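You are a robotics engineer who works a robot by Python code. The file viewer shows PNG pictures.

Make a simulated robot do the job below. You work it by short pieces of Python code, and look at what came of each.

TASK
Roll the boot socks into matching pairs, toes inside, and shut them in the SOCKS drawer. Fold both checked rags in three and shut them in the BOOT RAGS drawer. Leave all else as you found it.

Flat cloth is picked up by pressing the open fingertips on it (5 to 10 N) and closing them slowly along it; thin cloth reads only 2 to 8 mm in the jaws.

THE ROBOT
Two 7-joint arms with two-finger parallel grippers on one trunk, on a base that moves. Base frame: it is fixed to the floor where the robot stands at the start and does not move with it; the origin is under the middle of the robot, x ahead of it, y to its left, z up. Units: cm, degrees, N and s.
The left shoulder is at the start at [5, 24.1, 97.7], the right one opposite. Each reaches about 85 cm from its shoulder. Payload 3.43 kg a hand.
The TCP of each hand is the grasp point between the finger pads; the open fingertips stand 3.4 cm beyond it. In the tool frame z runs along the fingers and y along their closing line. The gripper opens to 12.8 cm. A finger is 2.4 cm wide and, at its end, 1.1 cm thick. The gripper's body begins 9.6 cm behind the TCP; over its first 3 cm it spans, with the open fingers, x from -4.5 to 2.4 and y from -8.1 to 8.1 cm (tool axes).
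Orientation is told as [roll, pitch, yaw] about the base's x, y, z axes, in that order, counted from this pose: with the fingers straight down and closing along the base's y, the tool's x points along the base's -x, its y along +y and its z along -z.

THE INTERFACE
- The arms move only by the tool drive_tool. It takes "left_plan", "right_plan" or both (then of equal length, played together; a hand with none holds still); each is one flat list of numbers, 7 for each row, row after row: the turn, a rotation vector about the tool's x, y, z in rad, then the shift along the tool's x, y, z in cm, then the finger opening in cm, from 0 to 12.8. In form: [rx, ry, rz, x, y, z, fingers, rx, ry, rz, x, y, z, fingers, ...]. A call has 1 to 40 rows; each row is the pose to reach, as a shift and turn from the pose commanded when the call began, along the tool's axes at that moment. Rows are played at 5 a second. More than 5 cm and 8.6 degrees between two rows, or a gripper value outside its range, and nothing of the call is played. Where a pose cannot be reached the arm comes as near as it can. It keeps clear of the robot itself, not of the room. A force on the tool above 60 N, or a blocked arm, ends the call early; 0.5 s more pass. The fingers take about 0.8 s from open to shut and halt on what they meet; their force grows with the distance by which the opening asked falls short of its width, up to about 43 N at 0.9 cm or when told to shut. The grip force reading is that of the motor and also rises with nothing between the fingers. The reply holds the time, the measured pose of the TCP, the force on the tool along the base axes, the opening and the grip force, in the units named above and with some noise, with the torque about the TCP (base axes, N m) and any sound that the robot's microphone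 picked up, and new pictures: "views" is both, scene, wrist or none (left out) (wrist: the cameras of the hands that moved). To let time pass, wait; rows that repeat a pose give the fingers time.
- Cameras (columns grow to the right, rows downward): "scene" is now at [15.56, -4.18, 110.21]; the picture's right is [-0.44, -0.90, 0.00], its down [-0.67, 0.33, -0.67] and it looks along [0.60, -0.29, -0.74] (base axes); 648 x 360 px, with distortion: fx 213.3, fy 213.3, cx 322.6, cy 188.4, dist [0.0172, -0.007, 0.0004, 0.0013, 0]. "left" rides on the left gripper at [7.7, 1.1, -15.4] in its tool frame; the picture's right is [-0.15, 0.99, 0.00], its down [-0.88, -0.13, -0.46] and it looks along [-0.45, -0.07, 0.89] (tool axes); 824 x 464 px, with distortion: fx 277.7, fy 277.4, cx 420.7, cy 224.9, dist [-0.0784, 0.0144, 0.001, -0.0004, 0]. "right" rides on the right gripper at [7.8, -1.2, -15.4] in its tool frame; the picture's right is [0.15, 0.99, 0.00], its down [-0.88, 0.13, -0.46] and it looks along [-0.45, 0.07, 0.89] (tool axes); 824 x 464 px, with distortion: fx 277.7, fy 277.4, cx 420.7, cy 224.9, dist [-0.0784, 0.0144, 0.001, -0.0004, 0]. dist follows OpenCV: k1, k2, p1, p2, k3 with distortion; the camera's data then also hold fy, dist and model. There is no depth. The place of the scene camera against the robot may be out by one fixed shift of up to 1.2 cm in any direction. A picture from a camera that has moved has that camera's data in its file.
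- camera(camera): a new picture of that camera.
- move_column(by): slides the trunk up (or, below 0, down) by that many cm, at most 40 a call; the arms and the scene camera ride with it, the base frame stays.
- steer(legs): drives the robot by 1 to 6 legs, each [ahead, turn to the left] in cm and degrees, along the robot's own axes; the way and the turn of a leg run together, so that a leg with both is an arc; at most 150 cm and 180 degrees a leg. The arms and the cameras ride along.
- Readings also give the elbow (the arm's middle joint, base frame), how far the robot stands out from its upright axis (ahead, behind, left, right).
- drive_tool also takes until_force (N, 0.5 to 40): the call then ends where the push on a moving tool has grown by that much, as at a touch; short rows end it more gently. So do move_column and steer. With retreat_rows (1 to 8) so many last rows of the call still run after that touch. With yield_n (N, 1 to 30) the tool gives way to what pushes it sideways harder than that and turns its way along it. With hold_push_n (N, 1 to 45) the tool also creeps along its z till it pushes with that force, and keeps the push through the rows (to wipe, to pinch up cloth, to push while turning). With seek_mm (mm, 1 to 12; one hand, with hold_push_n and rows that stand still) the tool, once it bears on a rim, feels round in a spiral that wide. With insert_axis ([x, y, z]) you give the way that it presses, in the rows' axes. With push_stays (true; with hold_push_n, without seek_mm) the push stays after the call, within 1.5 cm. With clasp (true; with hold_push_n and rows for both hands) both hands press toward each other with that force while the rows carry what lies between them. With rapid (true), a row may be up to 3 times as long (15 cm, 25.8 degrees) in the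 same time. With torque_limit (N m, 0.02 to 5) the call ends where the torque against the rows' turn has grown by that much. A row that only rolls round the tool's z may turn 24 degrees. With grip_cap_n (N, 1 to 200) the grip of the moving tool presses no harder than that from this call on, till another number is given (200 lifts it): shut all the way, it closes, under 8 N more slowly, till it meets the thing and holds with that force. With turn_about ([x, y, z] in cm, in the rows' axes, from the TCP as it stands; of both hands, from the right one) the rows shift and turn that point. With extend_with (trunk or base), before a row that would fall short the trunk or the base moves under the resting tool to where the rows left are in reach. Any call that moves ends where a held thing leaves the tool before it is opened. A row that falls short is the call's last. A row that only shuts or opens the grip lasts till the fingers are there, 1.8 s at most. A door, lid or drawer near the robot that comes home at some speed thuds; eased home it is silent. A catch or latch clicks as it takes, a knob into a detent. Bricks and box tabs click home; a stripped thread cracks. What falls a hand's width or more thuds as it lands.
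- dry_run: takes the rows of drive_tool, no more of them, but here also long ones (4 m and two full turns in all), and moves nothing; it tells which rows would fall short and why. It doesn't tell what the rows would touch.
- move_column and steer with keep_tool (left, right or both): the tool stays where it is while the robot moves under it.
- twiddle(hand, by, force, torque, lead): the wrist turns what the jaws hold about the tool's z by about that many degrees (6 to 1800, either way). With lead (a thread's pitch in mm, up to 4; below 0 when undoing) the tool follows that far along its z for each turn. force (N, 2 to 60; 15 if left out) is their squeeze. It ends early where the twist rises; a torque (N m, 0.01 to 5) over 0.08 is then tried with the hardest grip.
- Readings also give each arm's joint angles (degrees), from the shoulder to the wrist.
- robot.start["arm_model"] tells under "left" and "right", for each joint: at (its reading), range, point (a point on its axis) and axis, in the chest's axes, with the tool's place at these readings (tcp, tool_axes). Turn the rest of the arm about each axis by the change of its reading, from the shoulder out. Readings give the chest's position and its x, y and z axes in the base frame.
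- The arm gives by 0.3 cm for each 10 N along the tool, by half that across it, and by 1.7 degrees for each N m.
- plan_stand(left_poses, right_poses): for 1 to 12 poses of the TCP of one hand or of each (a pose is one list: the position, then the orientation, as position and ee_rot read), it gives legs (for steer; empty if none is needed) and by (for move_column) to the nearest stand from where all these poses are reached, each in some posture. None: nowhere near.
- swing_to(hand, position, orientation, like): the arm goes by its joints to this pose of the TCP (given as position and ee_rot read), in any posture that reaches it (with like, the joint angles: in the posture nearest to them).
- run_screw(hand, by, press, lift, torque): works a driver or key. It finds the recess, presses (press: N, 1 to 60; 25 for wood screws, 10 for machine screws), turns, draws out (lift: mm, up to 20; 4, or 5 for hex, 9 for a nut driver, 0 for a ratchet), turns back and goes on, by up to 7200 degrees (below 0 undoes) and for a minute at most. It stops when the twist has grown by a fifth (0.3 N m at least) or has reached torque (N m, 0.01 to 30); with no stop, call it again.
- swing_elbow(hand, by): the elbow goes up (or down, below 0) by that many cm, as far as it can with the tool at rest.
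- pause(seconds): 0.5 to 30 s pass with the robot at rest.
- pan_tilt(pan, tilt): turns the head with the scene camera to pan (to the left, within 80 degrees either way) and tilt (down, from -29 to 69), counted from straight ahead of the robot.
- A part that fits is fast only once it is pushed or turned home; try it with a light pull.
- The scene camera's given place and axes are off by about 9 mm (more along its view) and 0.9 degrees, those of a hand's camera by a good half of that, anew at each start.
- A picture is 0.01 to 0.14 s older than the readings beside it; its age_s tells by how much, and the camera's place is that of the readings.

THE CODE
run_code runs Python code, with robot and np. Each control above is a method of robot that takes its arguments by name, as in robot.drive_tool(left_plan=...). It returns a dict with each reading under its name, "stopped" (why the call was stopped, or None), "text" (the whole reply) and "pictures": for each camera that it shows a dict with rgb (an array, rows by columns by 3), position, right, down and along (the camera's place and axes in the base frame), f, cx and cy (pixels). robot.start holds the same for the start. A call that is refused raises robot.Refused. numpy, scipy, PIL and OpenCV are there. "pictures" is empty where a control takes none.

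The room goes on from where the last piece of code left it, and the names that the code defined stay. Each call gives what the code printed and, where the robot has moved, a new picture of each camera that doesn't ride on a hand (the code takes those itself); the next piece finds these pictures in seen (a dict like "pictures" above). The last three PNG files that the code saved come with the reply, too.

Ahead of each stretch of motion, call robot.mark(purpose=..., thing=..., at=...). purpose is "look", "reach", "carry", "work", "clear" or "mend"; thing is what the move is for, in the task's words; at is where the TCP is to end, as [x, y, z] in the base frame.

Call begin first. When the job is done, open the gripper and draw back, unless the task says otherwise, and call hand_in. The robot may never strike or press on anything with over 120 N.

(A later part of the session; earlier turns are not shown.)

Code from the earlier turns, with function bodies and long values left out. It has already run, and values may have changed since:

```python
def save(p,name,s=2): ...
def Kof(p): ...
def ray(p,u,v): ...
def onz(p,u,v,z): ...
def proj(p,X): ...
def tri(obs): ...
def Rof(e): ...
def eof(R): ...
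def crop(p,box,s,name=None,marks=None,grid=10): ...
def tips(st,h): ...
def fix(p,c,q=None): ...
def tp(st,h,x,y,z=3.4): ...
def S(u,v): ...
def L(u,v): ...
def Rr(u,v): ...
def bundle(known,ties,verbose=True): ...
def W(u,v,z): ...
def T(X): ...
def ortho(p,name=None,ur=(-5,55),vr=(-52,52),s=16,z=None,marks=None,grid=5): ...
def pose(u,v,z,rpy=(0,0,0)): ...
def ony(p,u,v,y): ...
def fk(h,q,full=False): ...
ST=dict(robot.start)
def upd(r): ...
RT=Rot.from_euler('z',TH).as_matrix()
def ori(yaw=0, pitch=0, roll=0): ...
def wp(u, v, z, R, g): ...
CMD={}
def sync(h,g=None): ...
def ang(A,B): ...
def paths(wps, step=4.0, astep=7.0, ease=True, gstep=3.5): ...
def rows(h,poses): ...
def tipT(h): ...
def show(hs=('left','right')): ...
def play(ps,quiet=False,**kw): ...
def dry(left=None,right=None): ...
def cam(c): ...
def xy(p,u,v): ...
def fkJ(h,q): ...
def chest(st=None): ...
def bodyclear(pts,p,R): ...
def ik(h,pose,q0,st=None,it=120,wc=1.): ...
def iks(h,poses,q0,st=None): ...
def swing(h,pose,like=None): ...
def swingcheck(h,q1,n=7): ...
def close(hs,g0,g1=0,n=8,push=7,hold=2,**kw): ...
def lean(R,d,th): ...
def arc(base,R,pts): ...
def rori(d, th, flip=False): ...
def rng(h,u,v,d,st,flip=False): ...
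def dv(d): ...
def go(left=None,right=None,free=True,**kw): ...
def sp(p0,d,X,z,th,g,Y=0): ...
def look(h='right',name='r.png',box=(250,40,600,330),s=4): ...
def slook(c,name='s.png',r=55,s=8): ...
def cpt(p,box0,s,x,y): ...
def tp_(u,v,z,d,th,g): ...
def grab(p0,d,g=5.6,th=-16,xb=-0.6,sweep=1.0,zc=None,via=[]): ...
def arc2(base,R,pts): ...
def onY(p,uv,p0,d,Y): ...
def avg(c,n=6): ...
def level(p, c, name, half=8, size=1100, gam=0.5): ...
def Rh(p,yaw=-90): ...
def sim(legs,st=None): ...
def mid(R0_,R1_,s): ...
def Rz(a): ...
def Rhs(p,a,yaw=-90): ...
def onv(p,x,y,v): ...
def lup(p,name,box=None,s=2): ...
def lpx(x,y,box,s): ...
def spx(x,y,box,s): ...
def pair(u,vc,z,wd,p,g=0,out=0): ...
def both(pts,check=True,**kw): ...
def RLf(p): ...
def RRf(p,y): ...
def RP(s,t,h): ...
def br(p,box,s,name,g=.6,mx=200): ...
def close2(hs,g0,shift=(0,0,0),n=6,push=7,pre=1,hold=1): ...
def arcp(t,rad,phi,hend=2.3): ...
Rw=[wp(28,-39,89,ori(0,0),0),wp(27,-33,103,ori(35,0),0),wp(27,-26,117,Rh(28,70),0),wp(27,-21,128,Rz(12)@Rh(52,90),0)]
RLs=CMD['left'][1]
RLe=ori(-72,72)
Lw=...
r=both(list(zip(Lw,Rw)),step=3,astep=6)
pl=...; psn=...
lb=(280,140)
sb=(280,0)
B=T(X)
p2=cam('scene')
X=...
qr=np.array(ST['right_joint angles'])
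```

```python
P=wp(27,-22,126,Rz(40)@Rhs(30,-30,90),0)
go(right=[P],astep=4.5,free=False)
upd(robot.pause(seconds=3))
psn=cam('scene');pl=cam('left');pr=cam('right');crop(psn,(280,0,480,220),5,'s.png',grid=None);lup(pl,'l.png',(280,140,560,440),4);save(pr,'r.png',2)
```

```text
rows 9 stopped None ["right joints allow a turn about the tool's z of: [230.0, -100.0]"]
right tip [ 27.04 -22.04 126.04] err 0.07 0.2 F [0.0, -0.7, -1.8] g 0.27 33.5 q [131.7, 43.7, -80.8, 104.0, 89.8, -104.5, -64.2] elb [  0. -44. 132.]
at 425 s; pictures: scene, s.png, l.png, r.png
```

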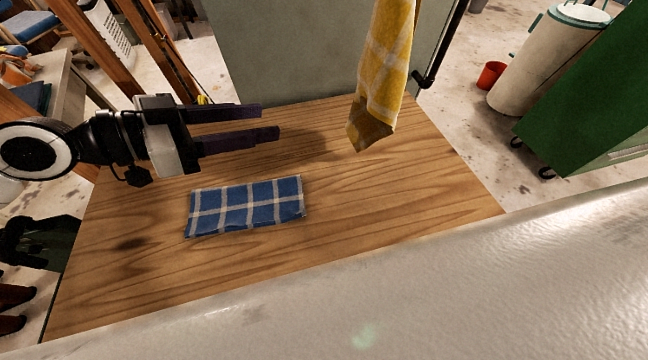

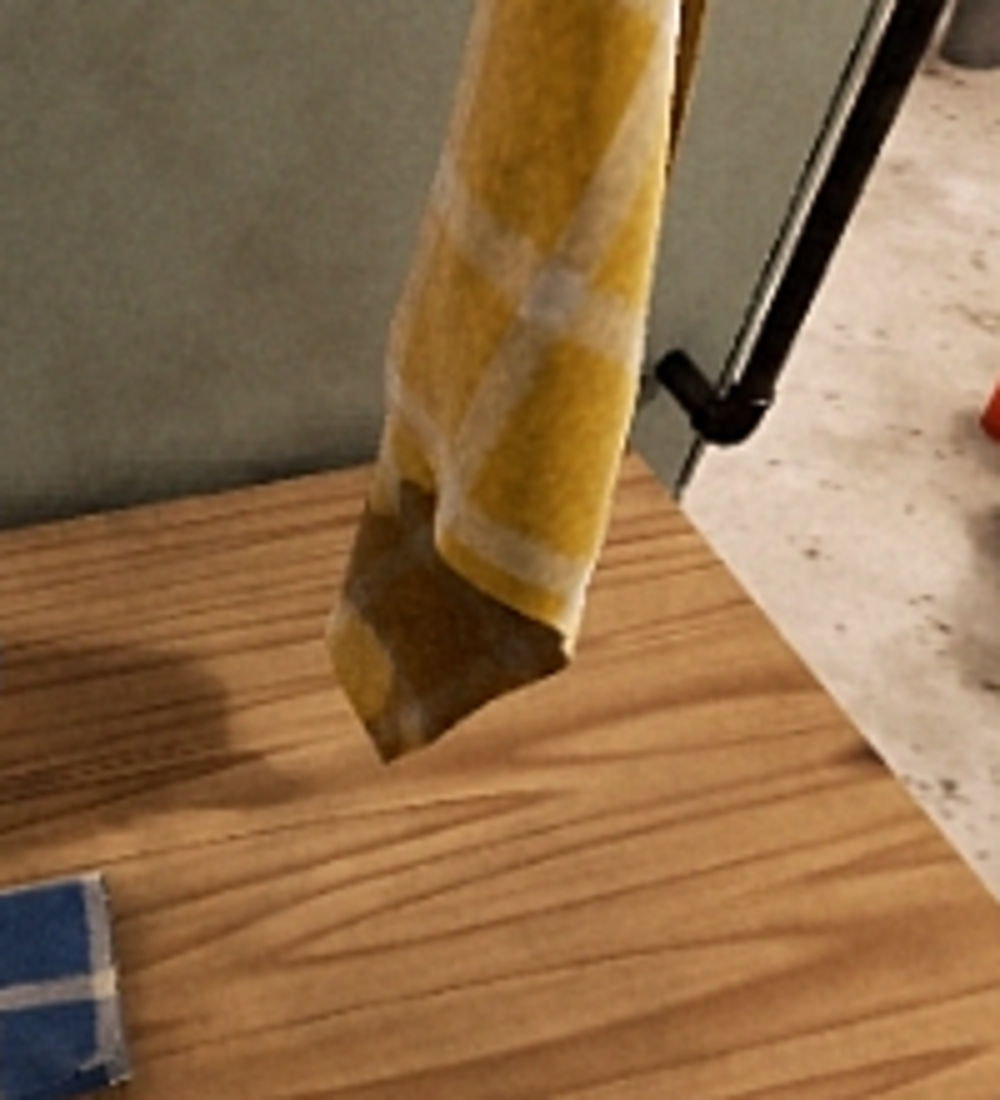

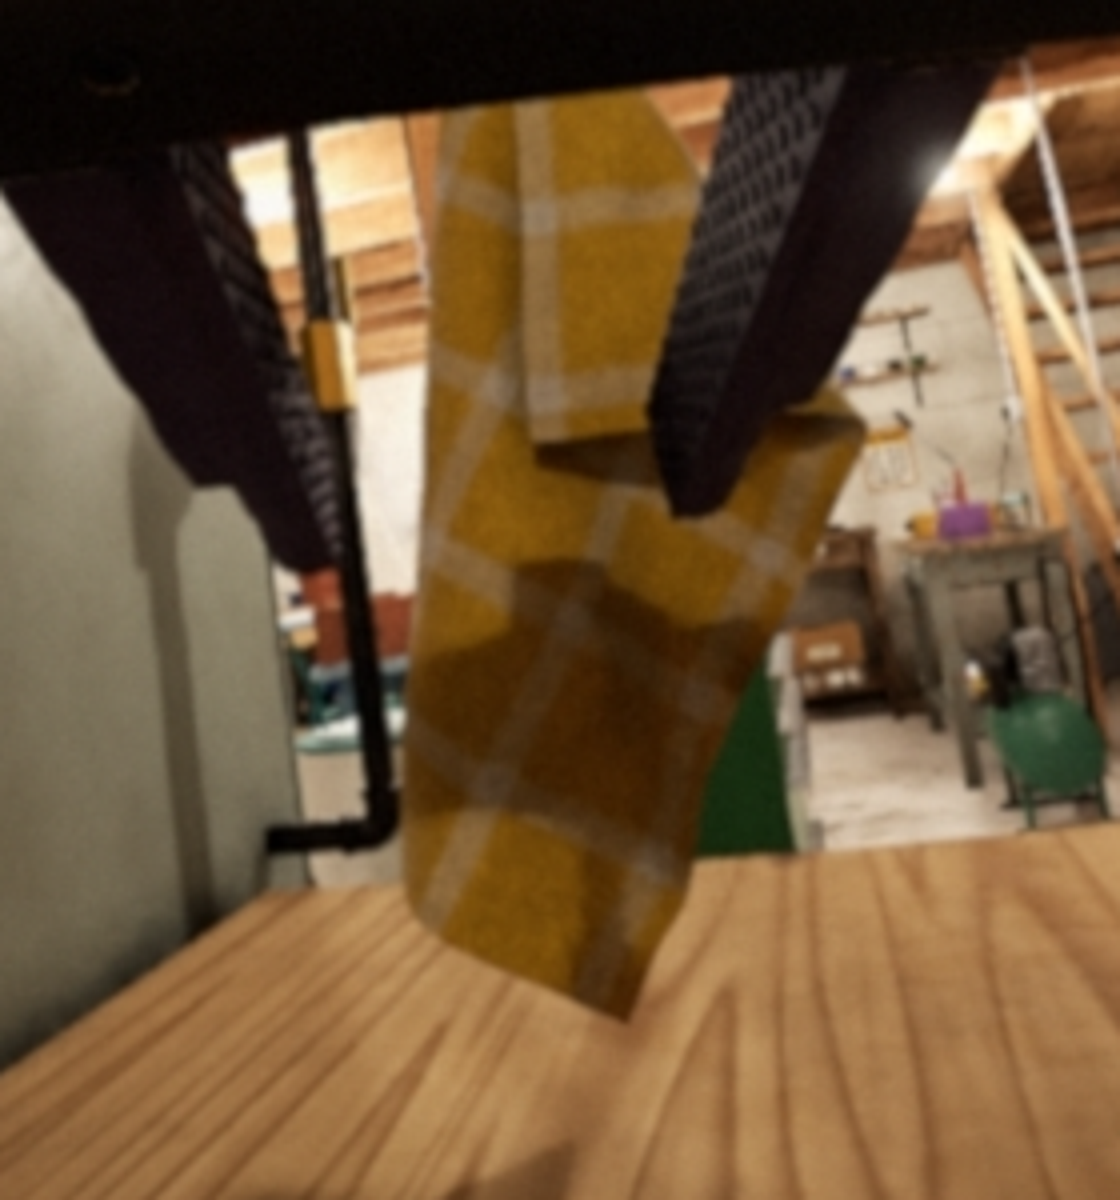

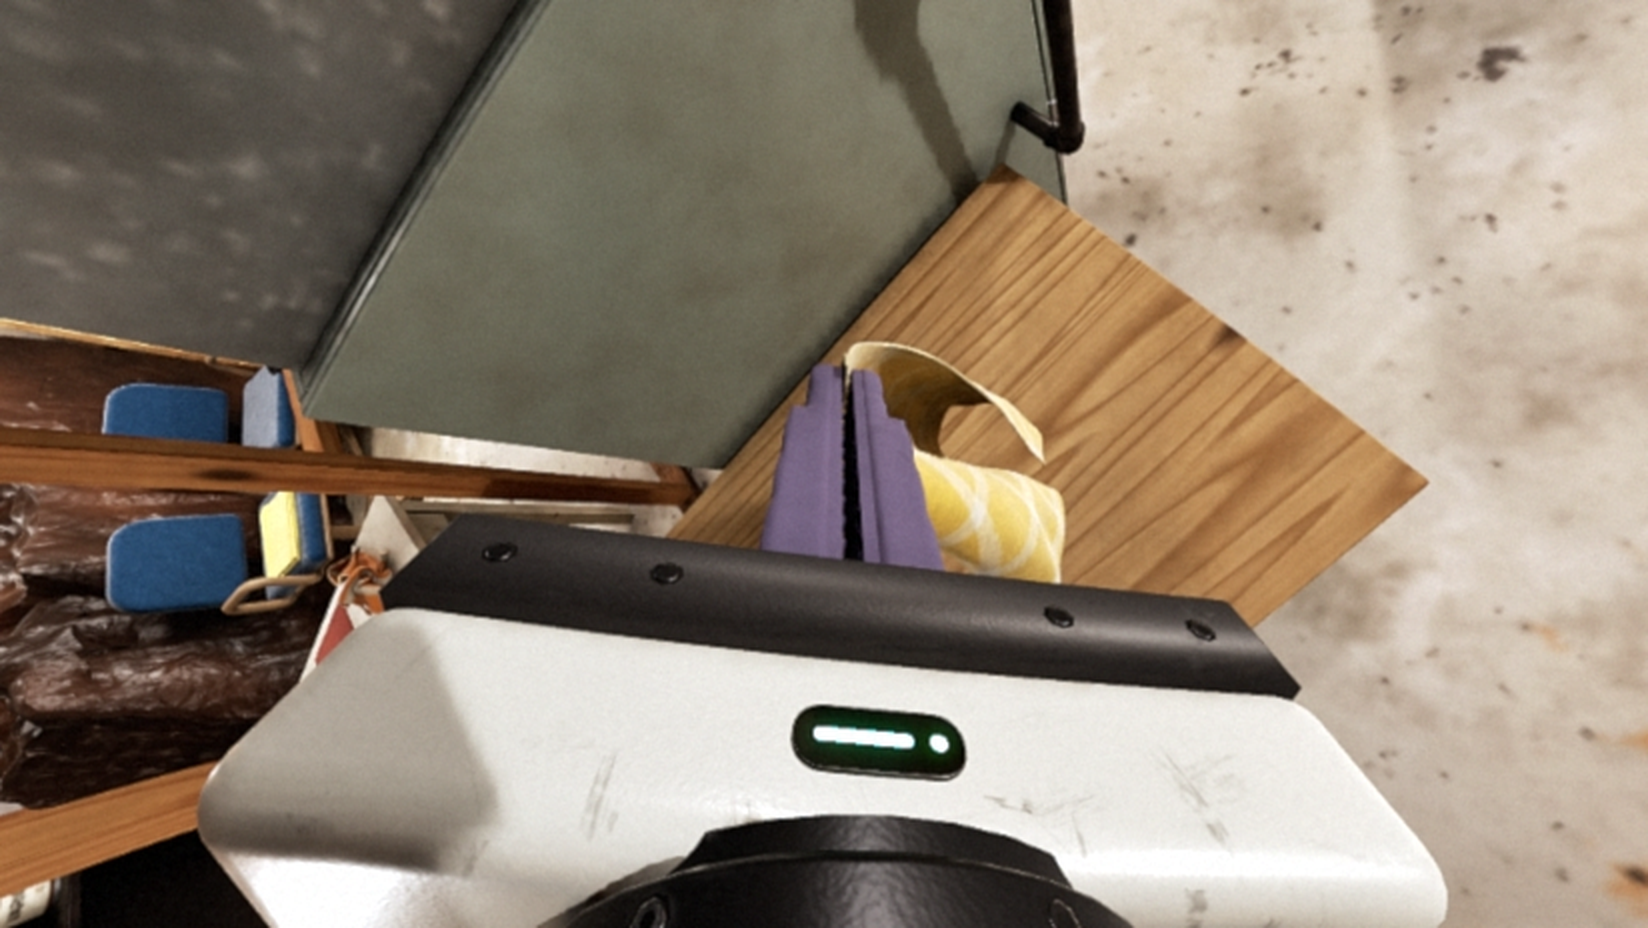

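```python
Rt_=Rz(55)@Rh(48,90)
Rw=[wp(34,-23,128,mid(CMD['right'][1],Rt_,.6),0),wp(39,-24,125,Rt_,0),wp(36,-24,120,Rt_,0),wp(29,-24,116,Rt_,0),wp(21,-24,113,Rt_,0)]
ps=paths({'right':Rw});r=robot.dry_run(right_plan=rows('right',ps['right']));print(len(ps['right']),r['text'])
if 'fall short' not in r['text']:
    go(right=Rw,step=2.2,astep=4.5,free=False)
    upd(robot.pause(seconds=1))
    psn=cam('scene');pl=cam('left');pr=cam('right');crop(psn,(300,10,500,230),5,'s.png',grid=None);lup(pl,'l.png',(300,140,600,440),4);save(pr,'r.png',2)
```

```text
14 every row is in reach
rows 22 stopped None ["right joints allow a turn about the tool's z of: [280.0, -60.0]"]
right tip [ 21.04 -23.98 113.03] err 0.07 0.3 F [1.3, 0.5, 0.1] g 0.27 34.6 q [99.7, 85.0, -68.6, 117.7, 120.7, -71.0, -107.1] elb [-13. -55. 117.]
at 432 s; pictures: scene, s.png, l.png, r.png
```

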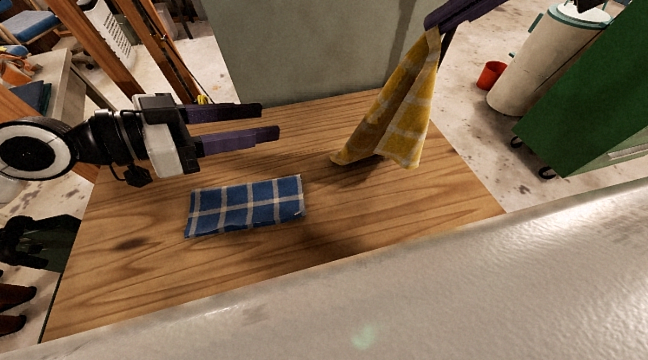

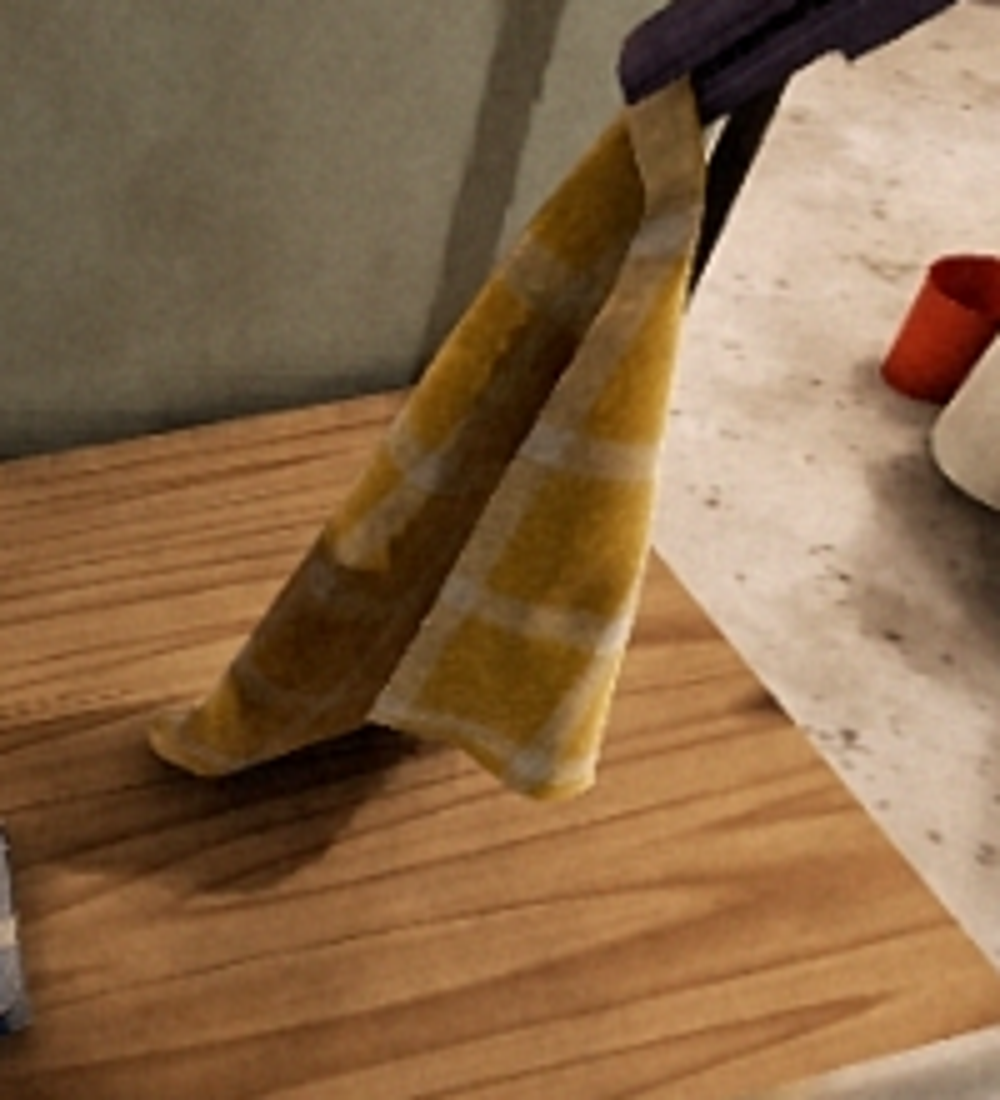

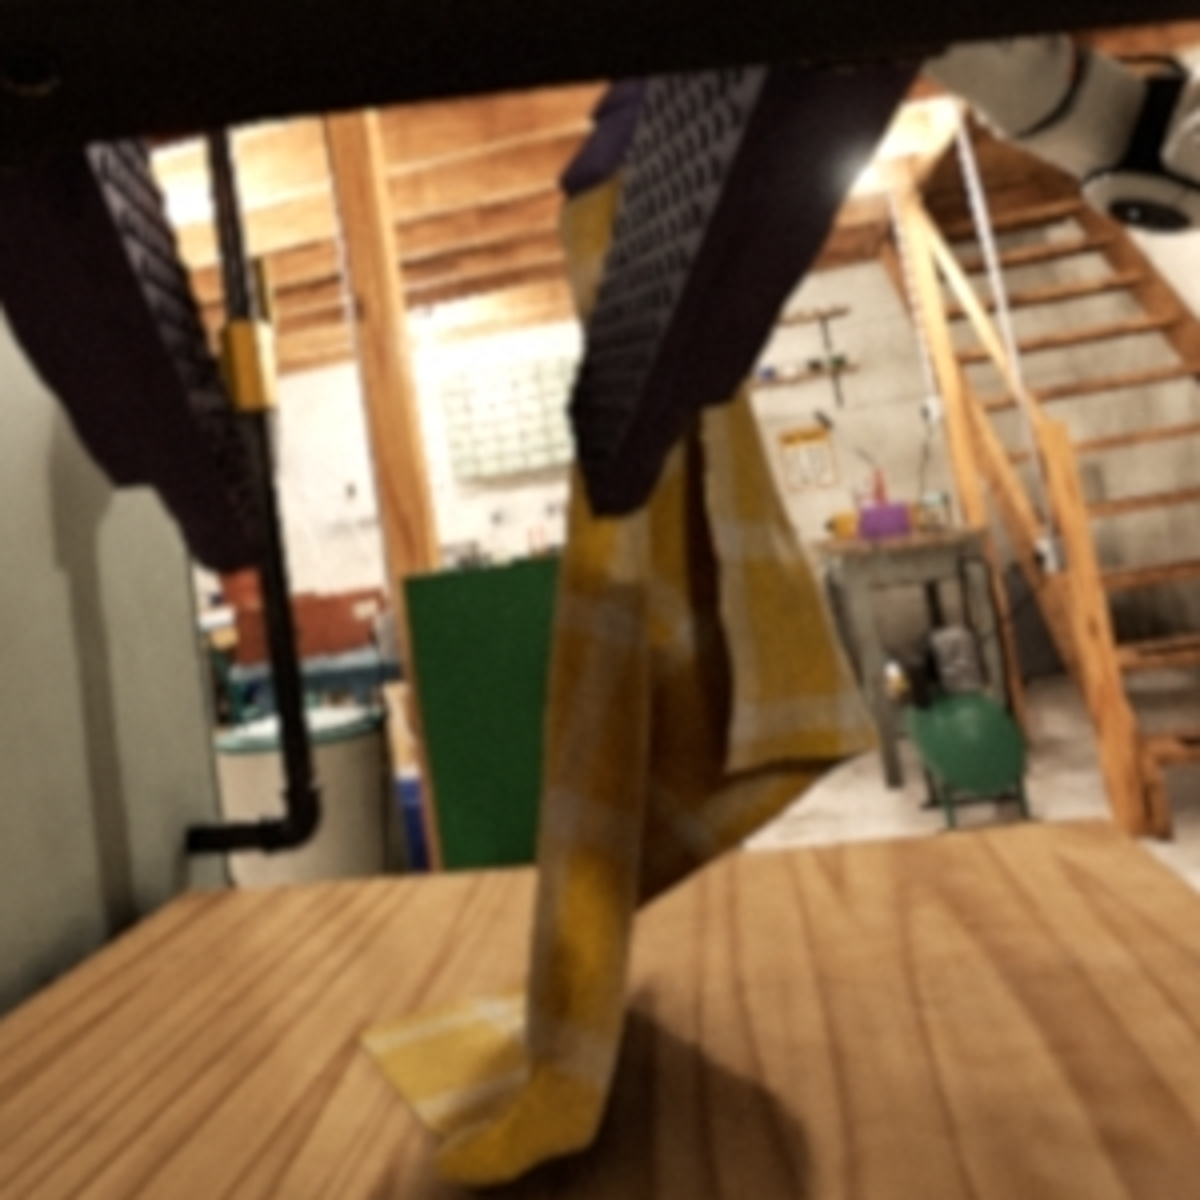

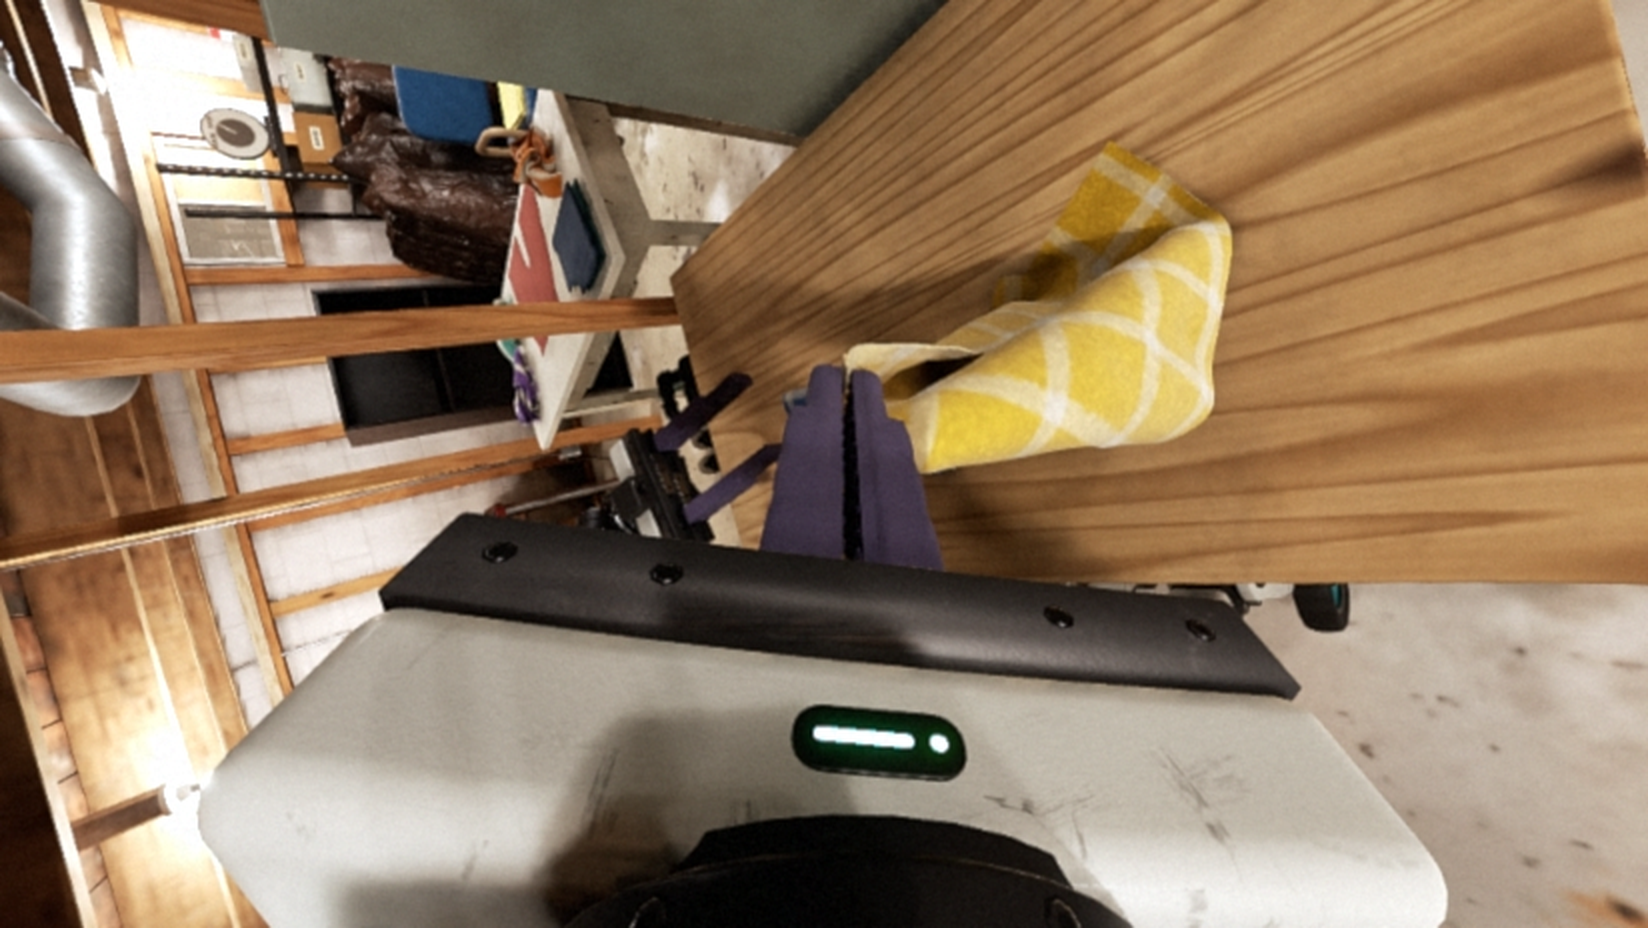

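```python
lb=(300,140);sb=(300,10)
for nm,a,b in[('B',(725,773),(368,718)),('stripe on edge',(710,535),(442,590)),('bottom stripe',(862,755),(517,790)),('lobe',(640,620),(310,575))]:
    X,e=tri([(pl,*lpx(*a,lb,4)),(psn,*spx(*b,sb,5))]);print(nm,T(X).round(1),e)
print(T(pl['position']).round(1))
```

```text
B [ 19.4 -20.1  90.9] [0.19, 0.19]
stripe on edge [ 18.5 -20.9  98.8] [0.29, 0.29]
bottom stripe [ 14.5 -25.1  90. ] [0.11, 0.11]
lobe [ 21.6 -17.3  97. ] [0.35, 0.35]
[18.6 19.8 99.6]
at 432 s; pictures: none, as the robot has not moved
```

```python
Rb=ori(-100,74);zb=RT.T@Rb[:,2];gb=np.array([17.4,-22.4,91.7])
Lw=[wp(*(gb-13*zb+[0,0,1]),ori(-90,73),5),wp(*(gb-6*zb),Rb,4.4),wp(*gb,Rb,4.4)]
sync('left');ps=paths({'left':Lw});r=robot.dry_run(left_plan=rows('left',ps['left']));print(len(ps['left']),r['text'])
if 'fall short' not in r['text']:
    robot.mark(purpose='reach',thing='yellow checked rag',at=[float(x) for x in Lw[-1][0]])
    go(left=Lw,step=2.5)
    psn=cam('scene');pl=cam('left');crop(psn,(300,10,500,230),5,'s.png',grid=None);lup(pl,'l.png',(280,140,560,400),4)
```

```text
8 every row is in reach
rows 12 stopped None ["left joints allow a turn about the tool's z of: [110.0, -260.0]"]
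left tip [ 17.43 -22.55  91.77] err 0.16 0.2 F [4.2, -4.2, 3.7] g 4.48 0.1 q [52.9, 13.4, -71.3, 86.1, 111.8, -40.0, -61.9] elb [ 8. 30. 98.]
at 437 s; pictures: scene, s.png, l.png
```

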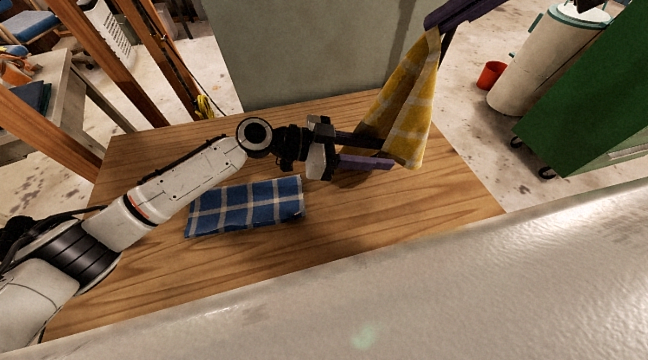

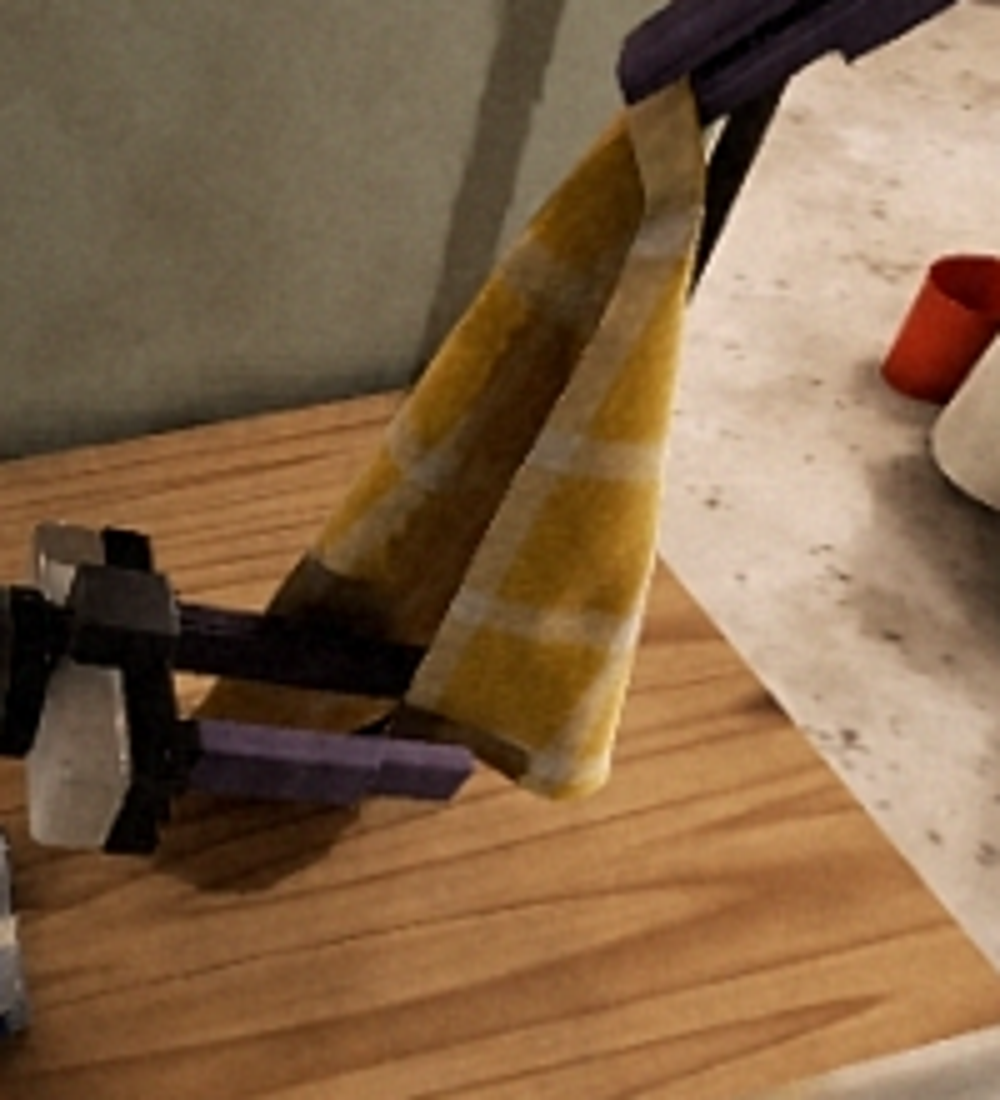

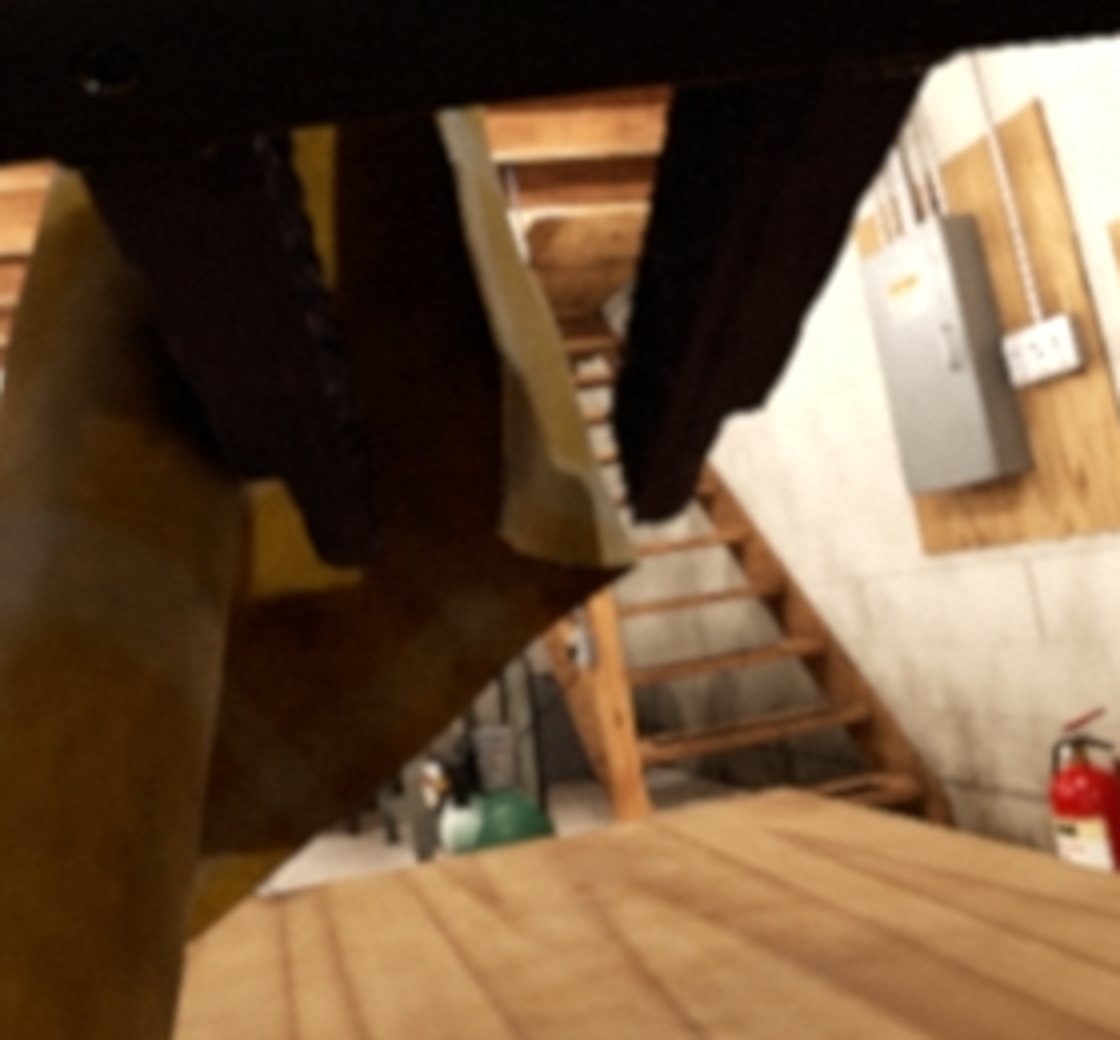

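```python
sync('left',4.4);p_,R_,_=CMD['left']
r=play({'left':[(p_+R_[:,2]*.4,R_,4),(p_+R_[:,2]*.8,R_,2),(p_+R_[:,2]*.8,R_,0),(p_+R_[:,2]*.8,R_,0)]})
sync('left',0);sync('right',0)
RL=Rh(45,-90);RR=Rh(45,90);RLc=CMD['left'][1];RRc=CMD['right'][1]
tl=tipT('left');tr=tipT('right');Lw=[];Rw=[]
d0=tl-tr;L0=np.linalg.norm(d0);d1=np.array([0,23.,0]);c0=(tl+tr)/2;c1=np.array([37,-22.5,120.]);print(L0)
for s in(.25,.5,.75,1):
    d=(1-s)*d0/L0+s*d1/23;d=d/np.linalg.norm(d)*(23 if s==1 else 21.3);c=c0+(c1-c0)*s+[0,0,6*np.sin(np.pi*s)]
    Lw.append(wp(*(c+d/2),mid(RLc,RL,s),0));Rw.append(wp(*(c-d/2),mid(RRc,RR,s),0))
if ST['left_grip_width']>0.03:
    robot.mark(purpose='work',thing='yellow checked rag',at=[float(x) for x in Lw[-1][0]])
    r=both(list(zip(Lw,Rw)),astep=6)
    if r: upd(robot.pause(seconds=1.5))
psn=cam('scene');save(psn,'s.png',2);pl=cam('left');save(pl,'l.png',2);pr=cam('right');save(pr,'r.png',2)
```

```text
rows 4 stopped None ["left joints allow a turn about the tool's z of: [110.0, -260.0]"]
left tip [ 17.26 -23.25  91.62] err 0.1 0.1 F [4.3, -3.7, 4.5] g 0.19 43.0 q [52.9, 12.4, -71.6, 85.4, 111.2, -39.5, -61.6] elb [ 8. 29. 98.]
21.728623341817073
rows 17 stopped None ["left joints allow a turn about the tool's z of: [150.0, -190.0]", "right joints allow a turn about the tool's z of: [230.0, -110.0]"]
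left tip [ 37.02 -10.94 119.93] err 0.1 0.1 F [0.7, -1.8, 1.8] g 0.19 43.1 q [124.9, -10.3, -92.1, 60.3, 81.3, -84.9, -18.7] elb [  8.  17. 133.]
right tip [ 36.99 -33.98 120.05] err 0.04 0.5 F [-0.1, 0.1, -0.3] g 0.27 34.0 q [111.4, 60.6, -73.9, 97.6, 78.3, -86.3, -54.3] elb [ -2. -50. 122.]
at 445 s; pictures: scene, s.png, l.png, r.png
```

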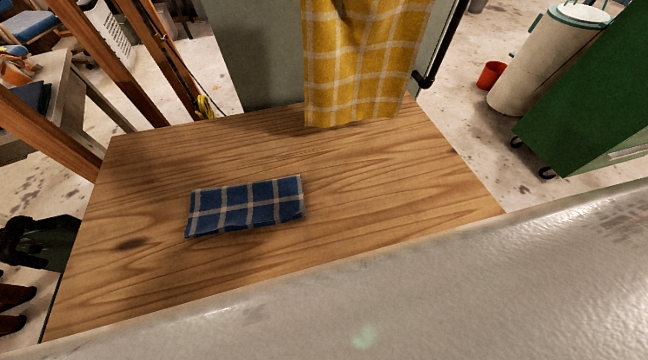

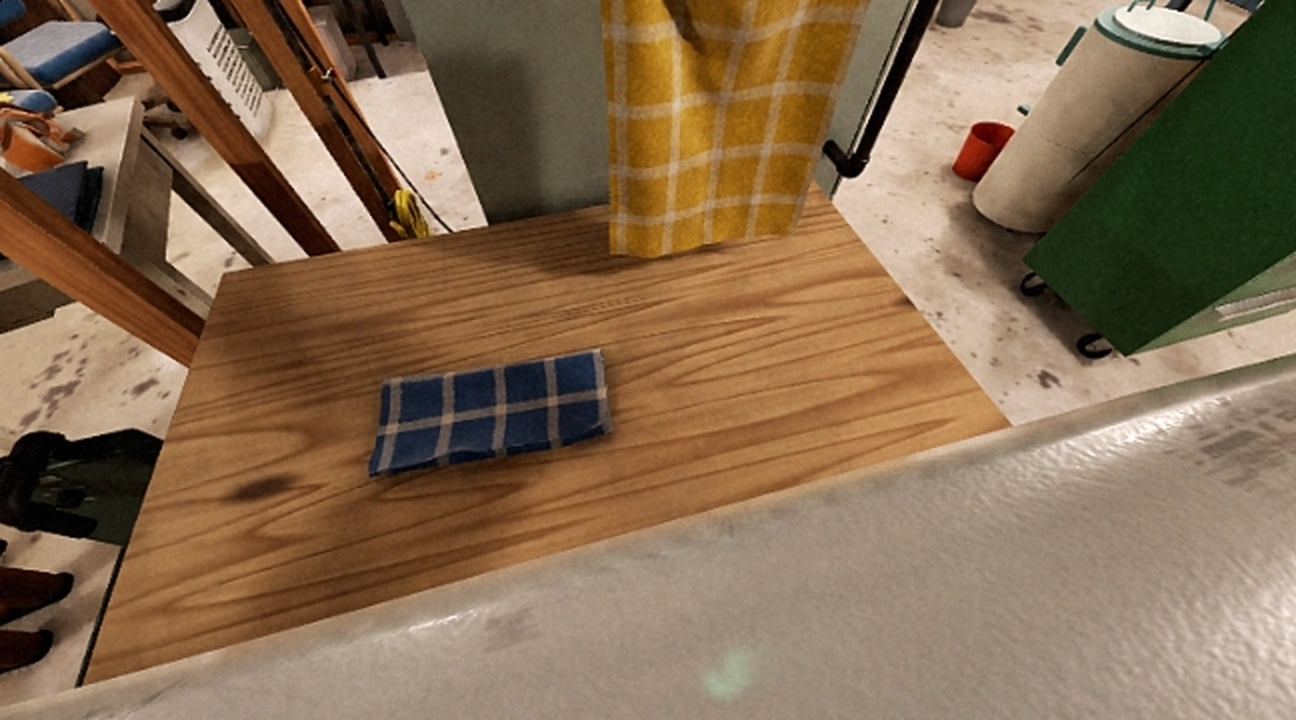

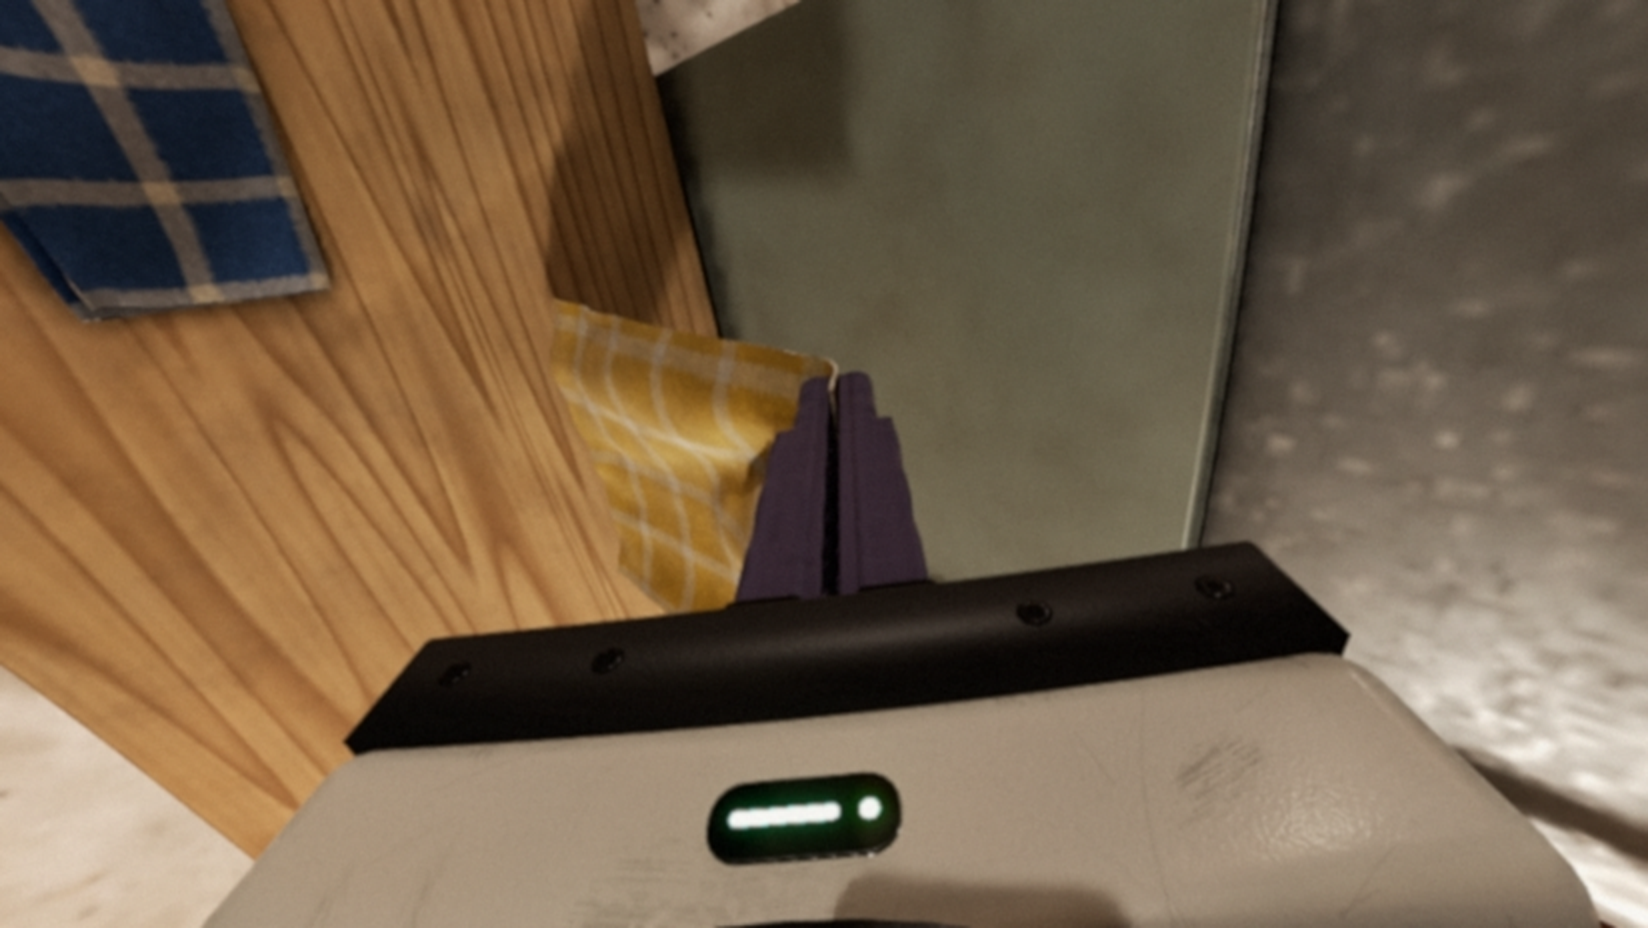

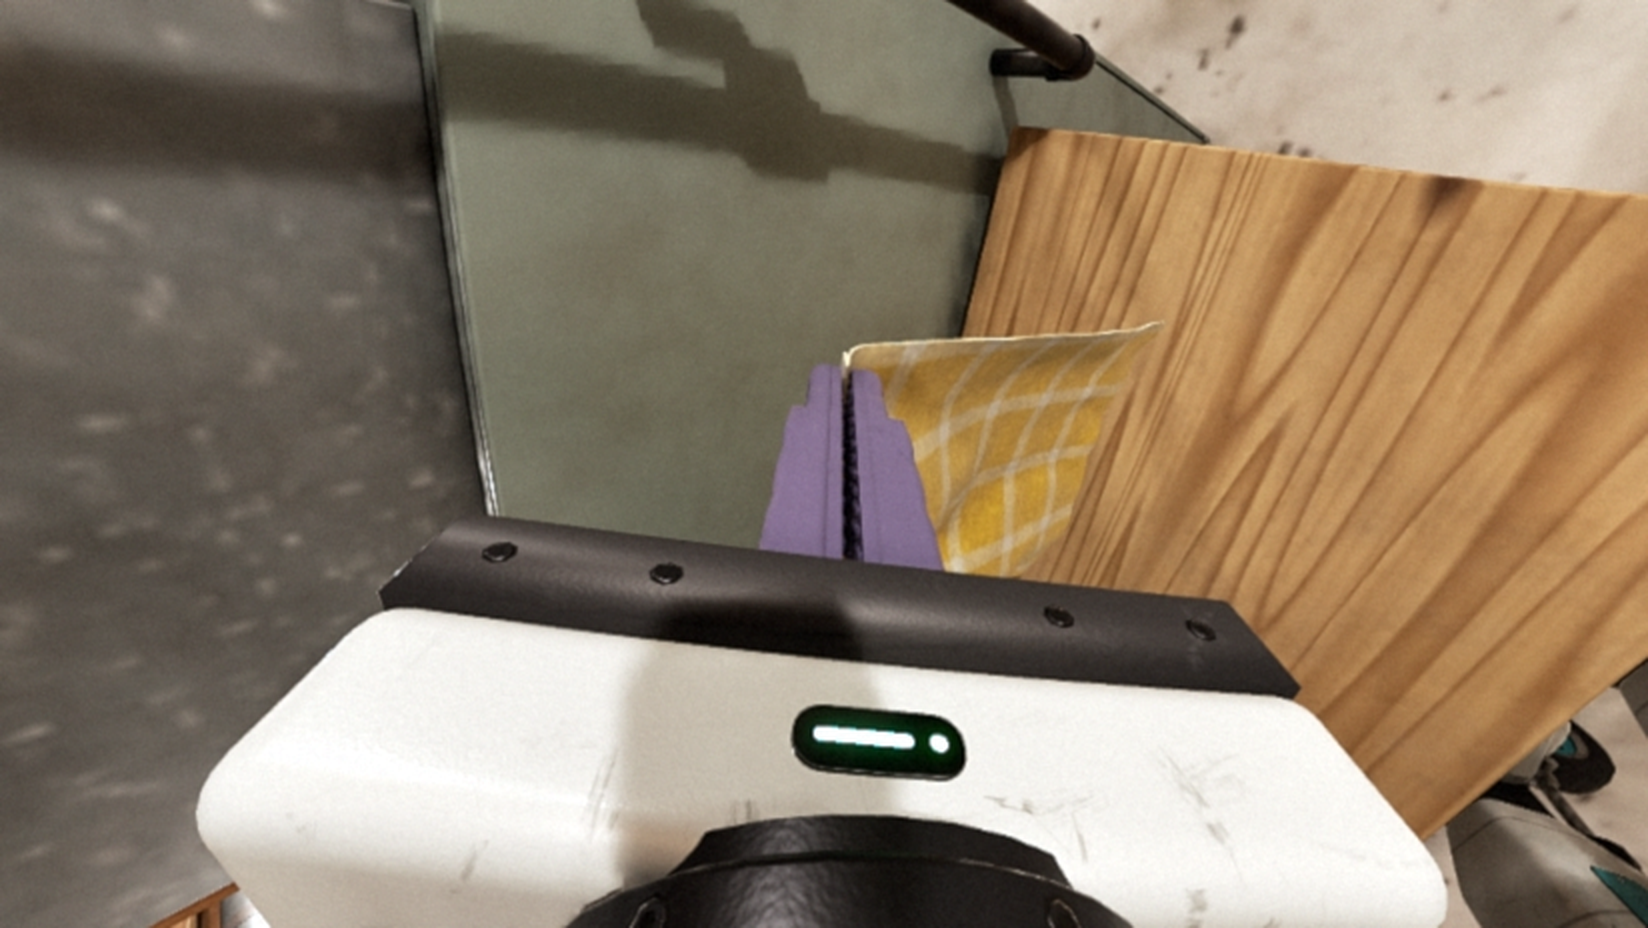

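```python
for nm,o in[('D',[(psn,793/2,233/2),(pr,1162/2,324/2)]),('C',[(psn,611/2,253/2),(pl,554/2,300/2)])]:
    X,e=tri(o);print(nm,T(X).round(1),e)
def pair2(u,vc,z,wd,p,oL=0,oR=0,g=0):
    return wp(u,vc+wd/2,z,Rhs(p,-oL,-90) if oL else Rh(p,-90),g),wp(u,vc-wd/2,z,Rhs(p,oR,90) if oR else Rh(p,90),g)
pts=[pair2(39.5,-22.5,115,23.6,44),pair2(37.5,-22.5,110,23.8,40),pair2(30.5,-22.5,103.5,23.8,32,3),pair2(21,-22.5,97,23.8,20,6),pair2(11.3,-22.5,92,23.8,3,9)]
robot.mark(purpose='work',thing='yellow checked rag',at=[float(x) for x in pts[-1][0][0]])
r=both(pts,step=2.5)
if r:
    psn=avg('scene');pl=avg('left');pr=avg('right')
    ortho(pl,'l.png',ur=(2,42),vr=(-44,-2),s=26,z=80.15,grid=2);ortho(pr,'r.png',ur=(2,42),vr=(-44,-2),s=26,z=80.15,grid=2);ortho(psn,'o.png',ur=(2,42),vr=(-44,-2),s=26,z=80.15,grid=2)
```

```text
D [ 35.1 -34.7  85. ] [0.26, 0.26]
C [39.3 -8.9 83.8] [0.07, 0.07]
rows 18 stopped None ["left joints allow a turn about the tool's z of: [180.0, -160.0]", "right joints allow a turn about the tool's z of: [210.0, -120.0]"]
left tip [ 11.28 -10.62  91.94] err 0.07 0.3 F [2.2, -4.5, 2.8] g 0.19 42.7 q [100.1, 2.1, -93.6, 103.8, 94.0, -76.2, 11.8] elb [ 14.  23. 121.]
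right tip [ 11.36 -34.41  91.96] err 0.07 0.3 F [0.8, 2.0, 0.1] g 0.24 33.9 q [90.7, 84.3, -83.8, 130.3, 92.5, -93.1, -44.4] elb [-12. -55. 116.]
at 449 s; pictures: scene, l.png, r.png, o.png
```

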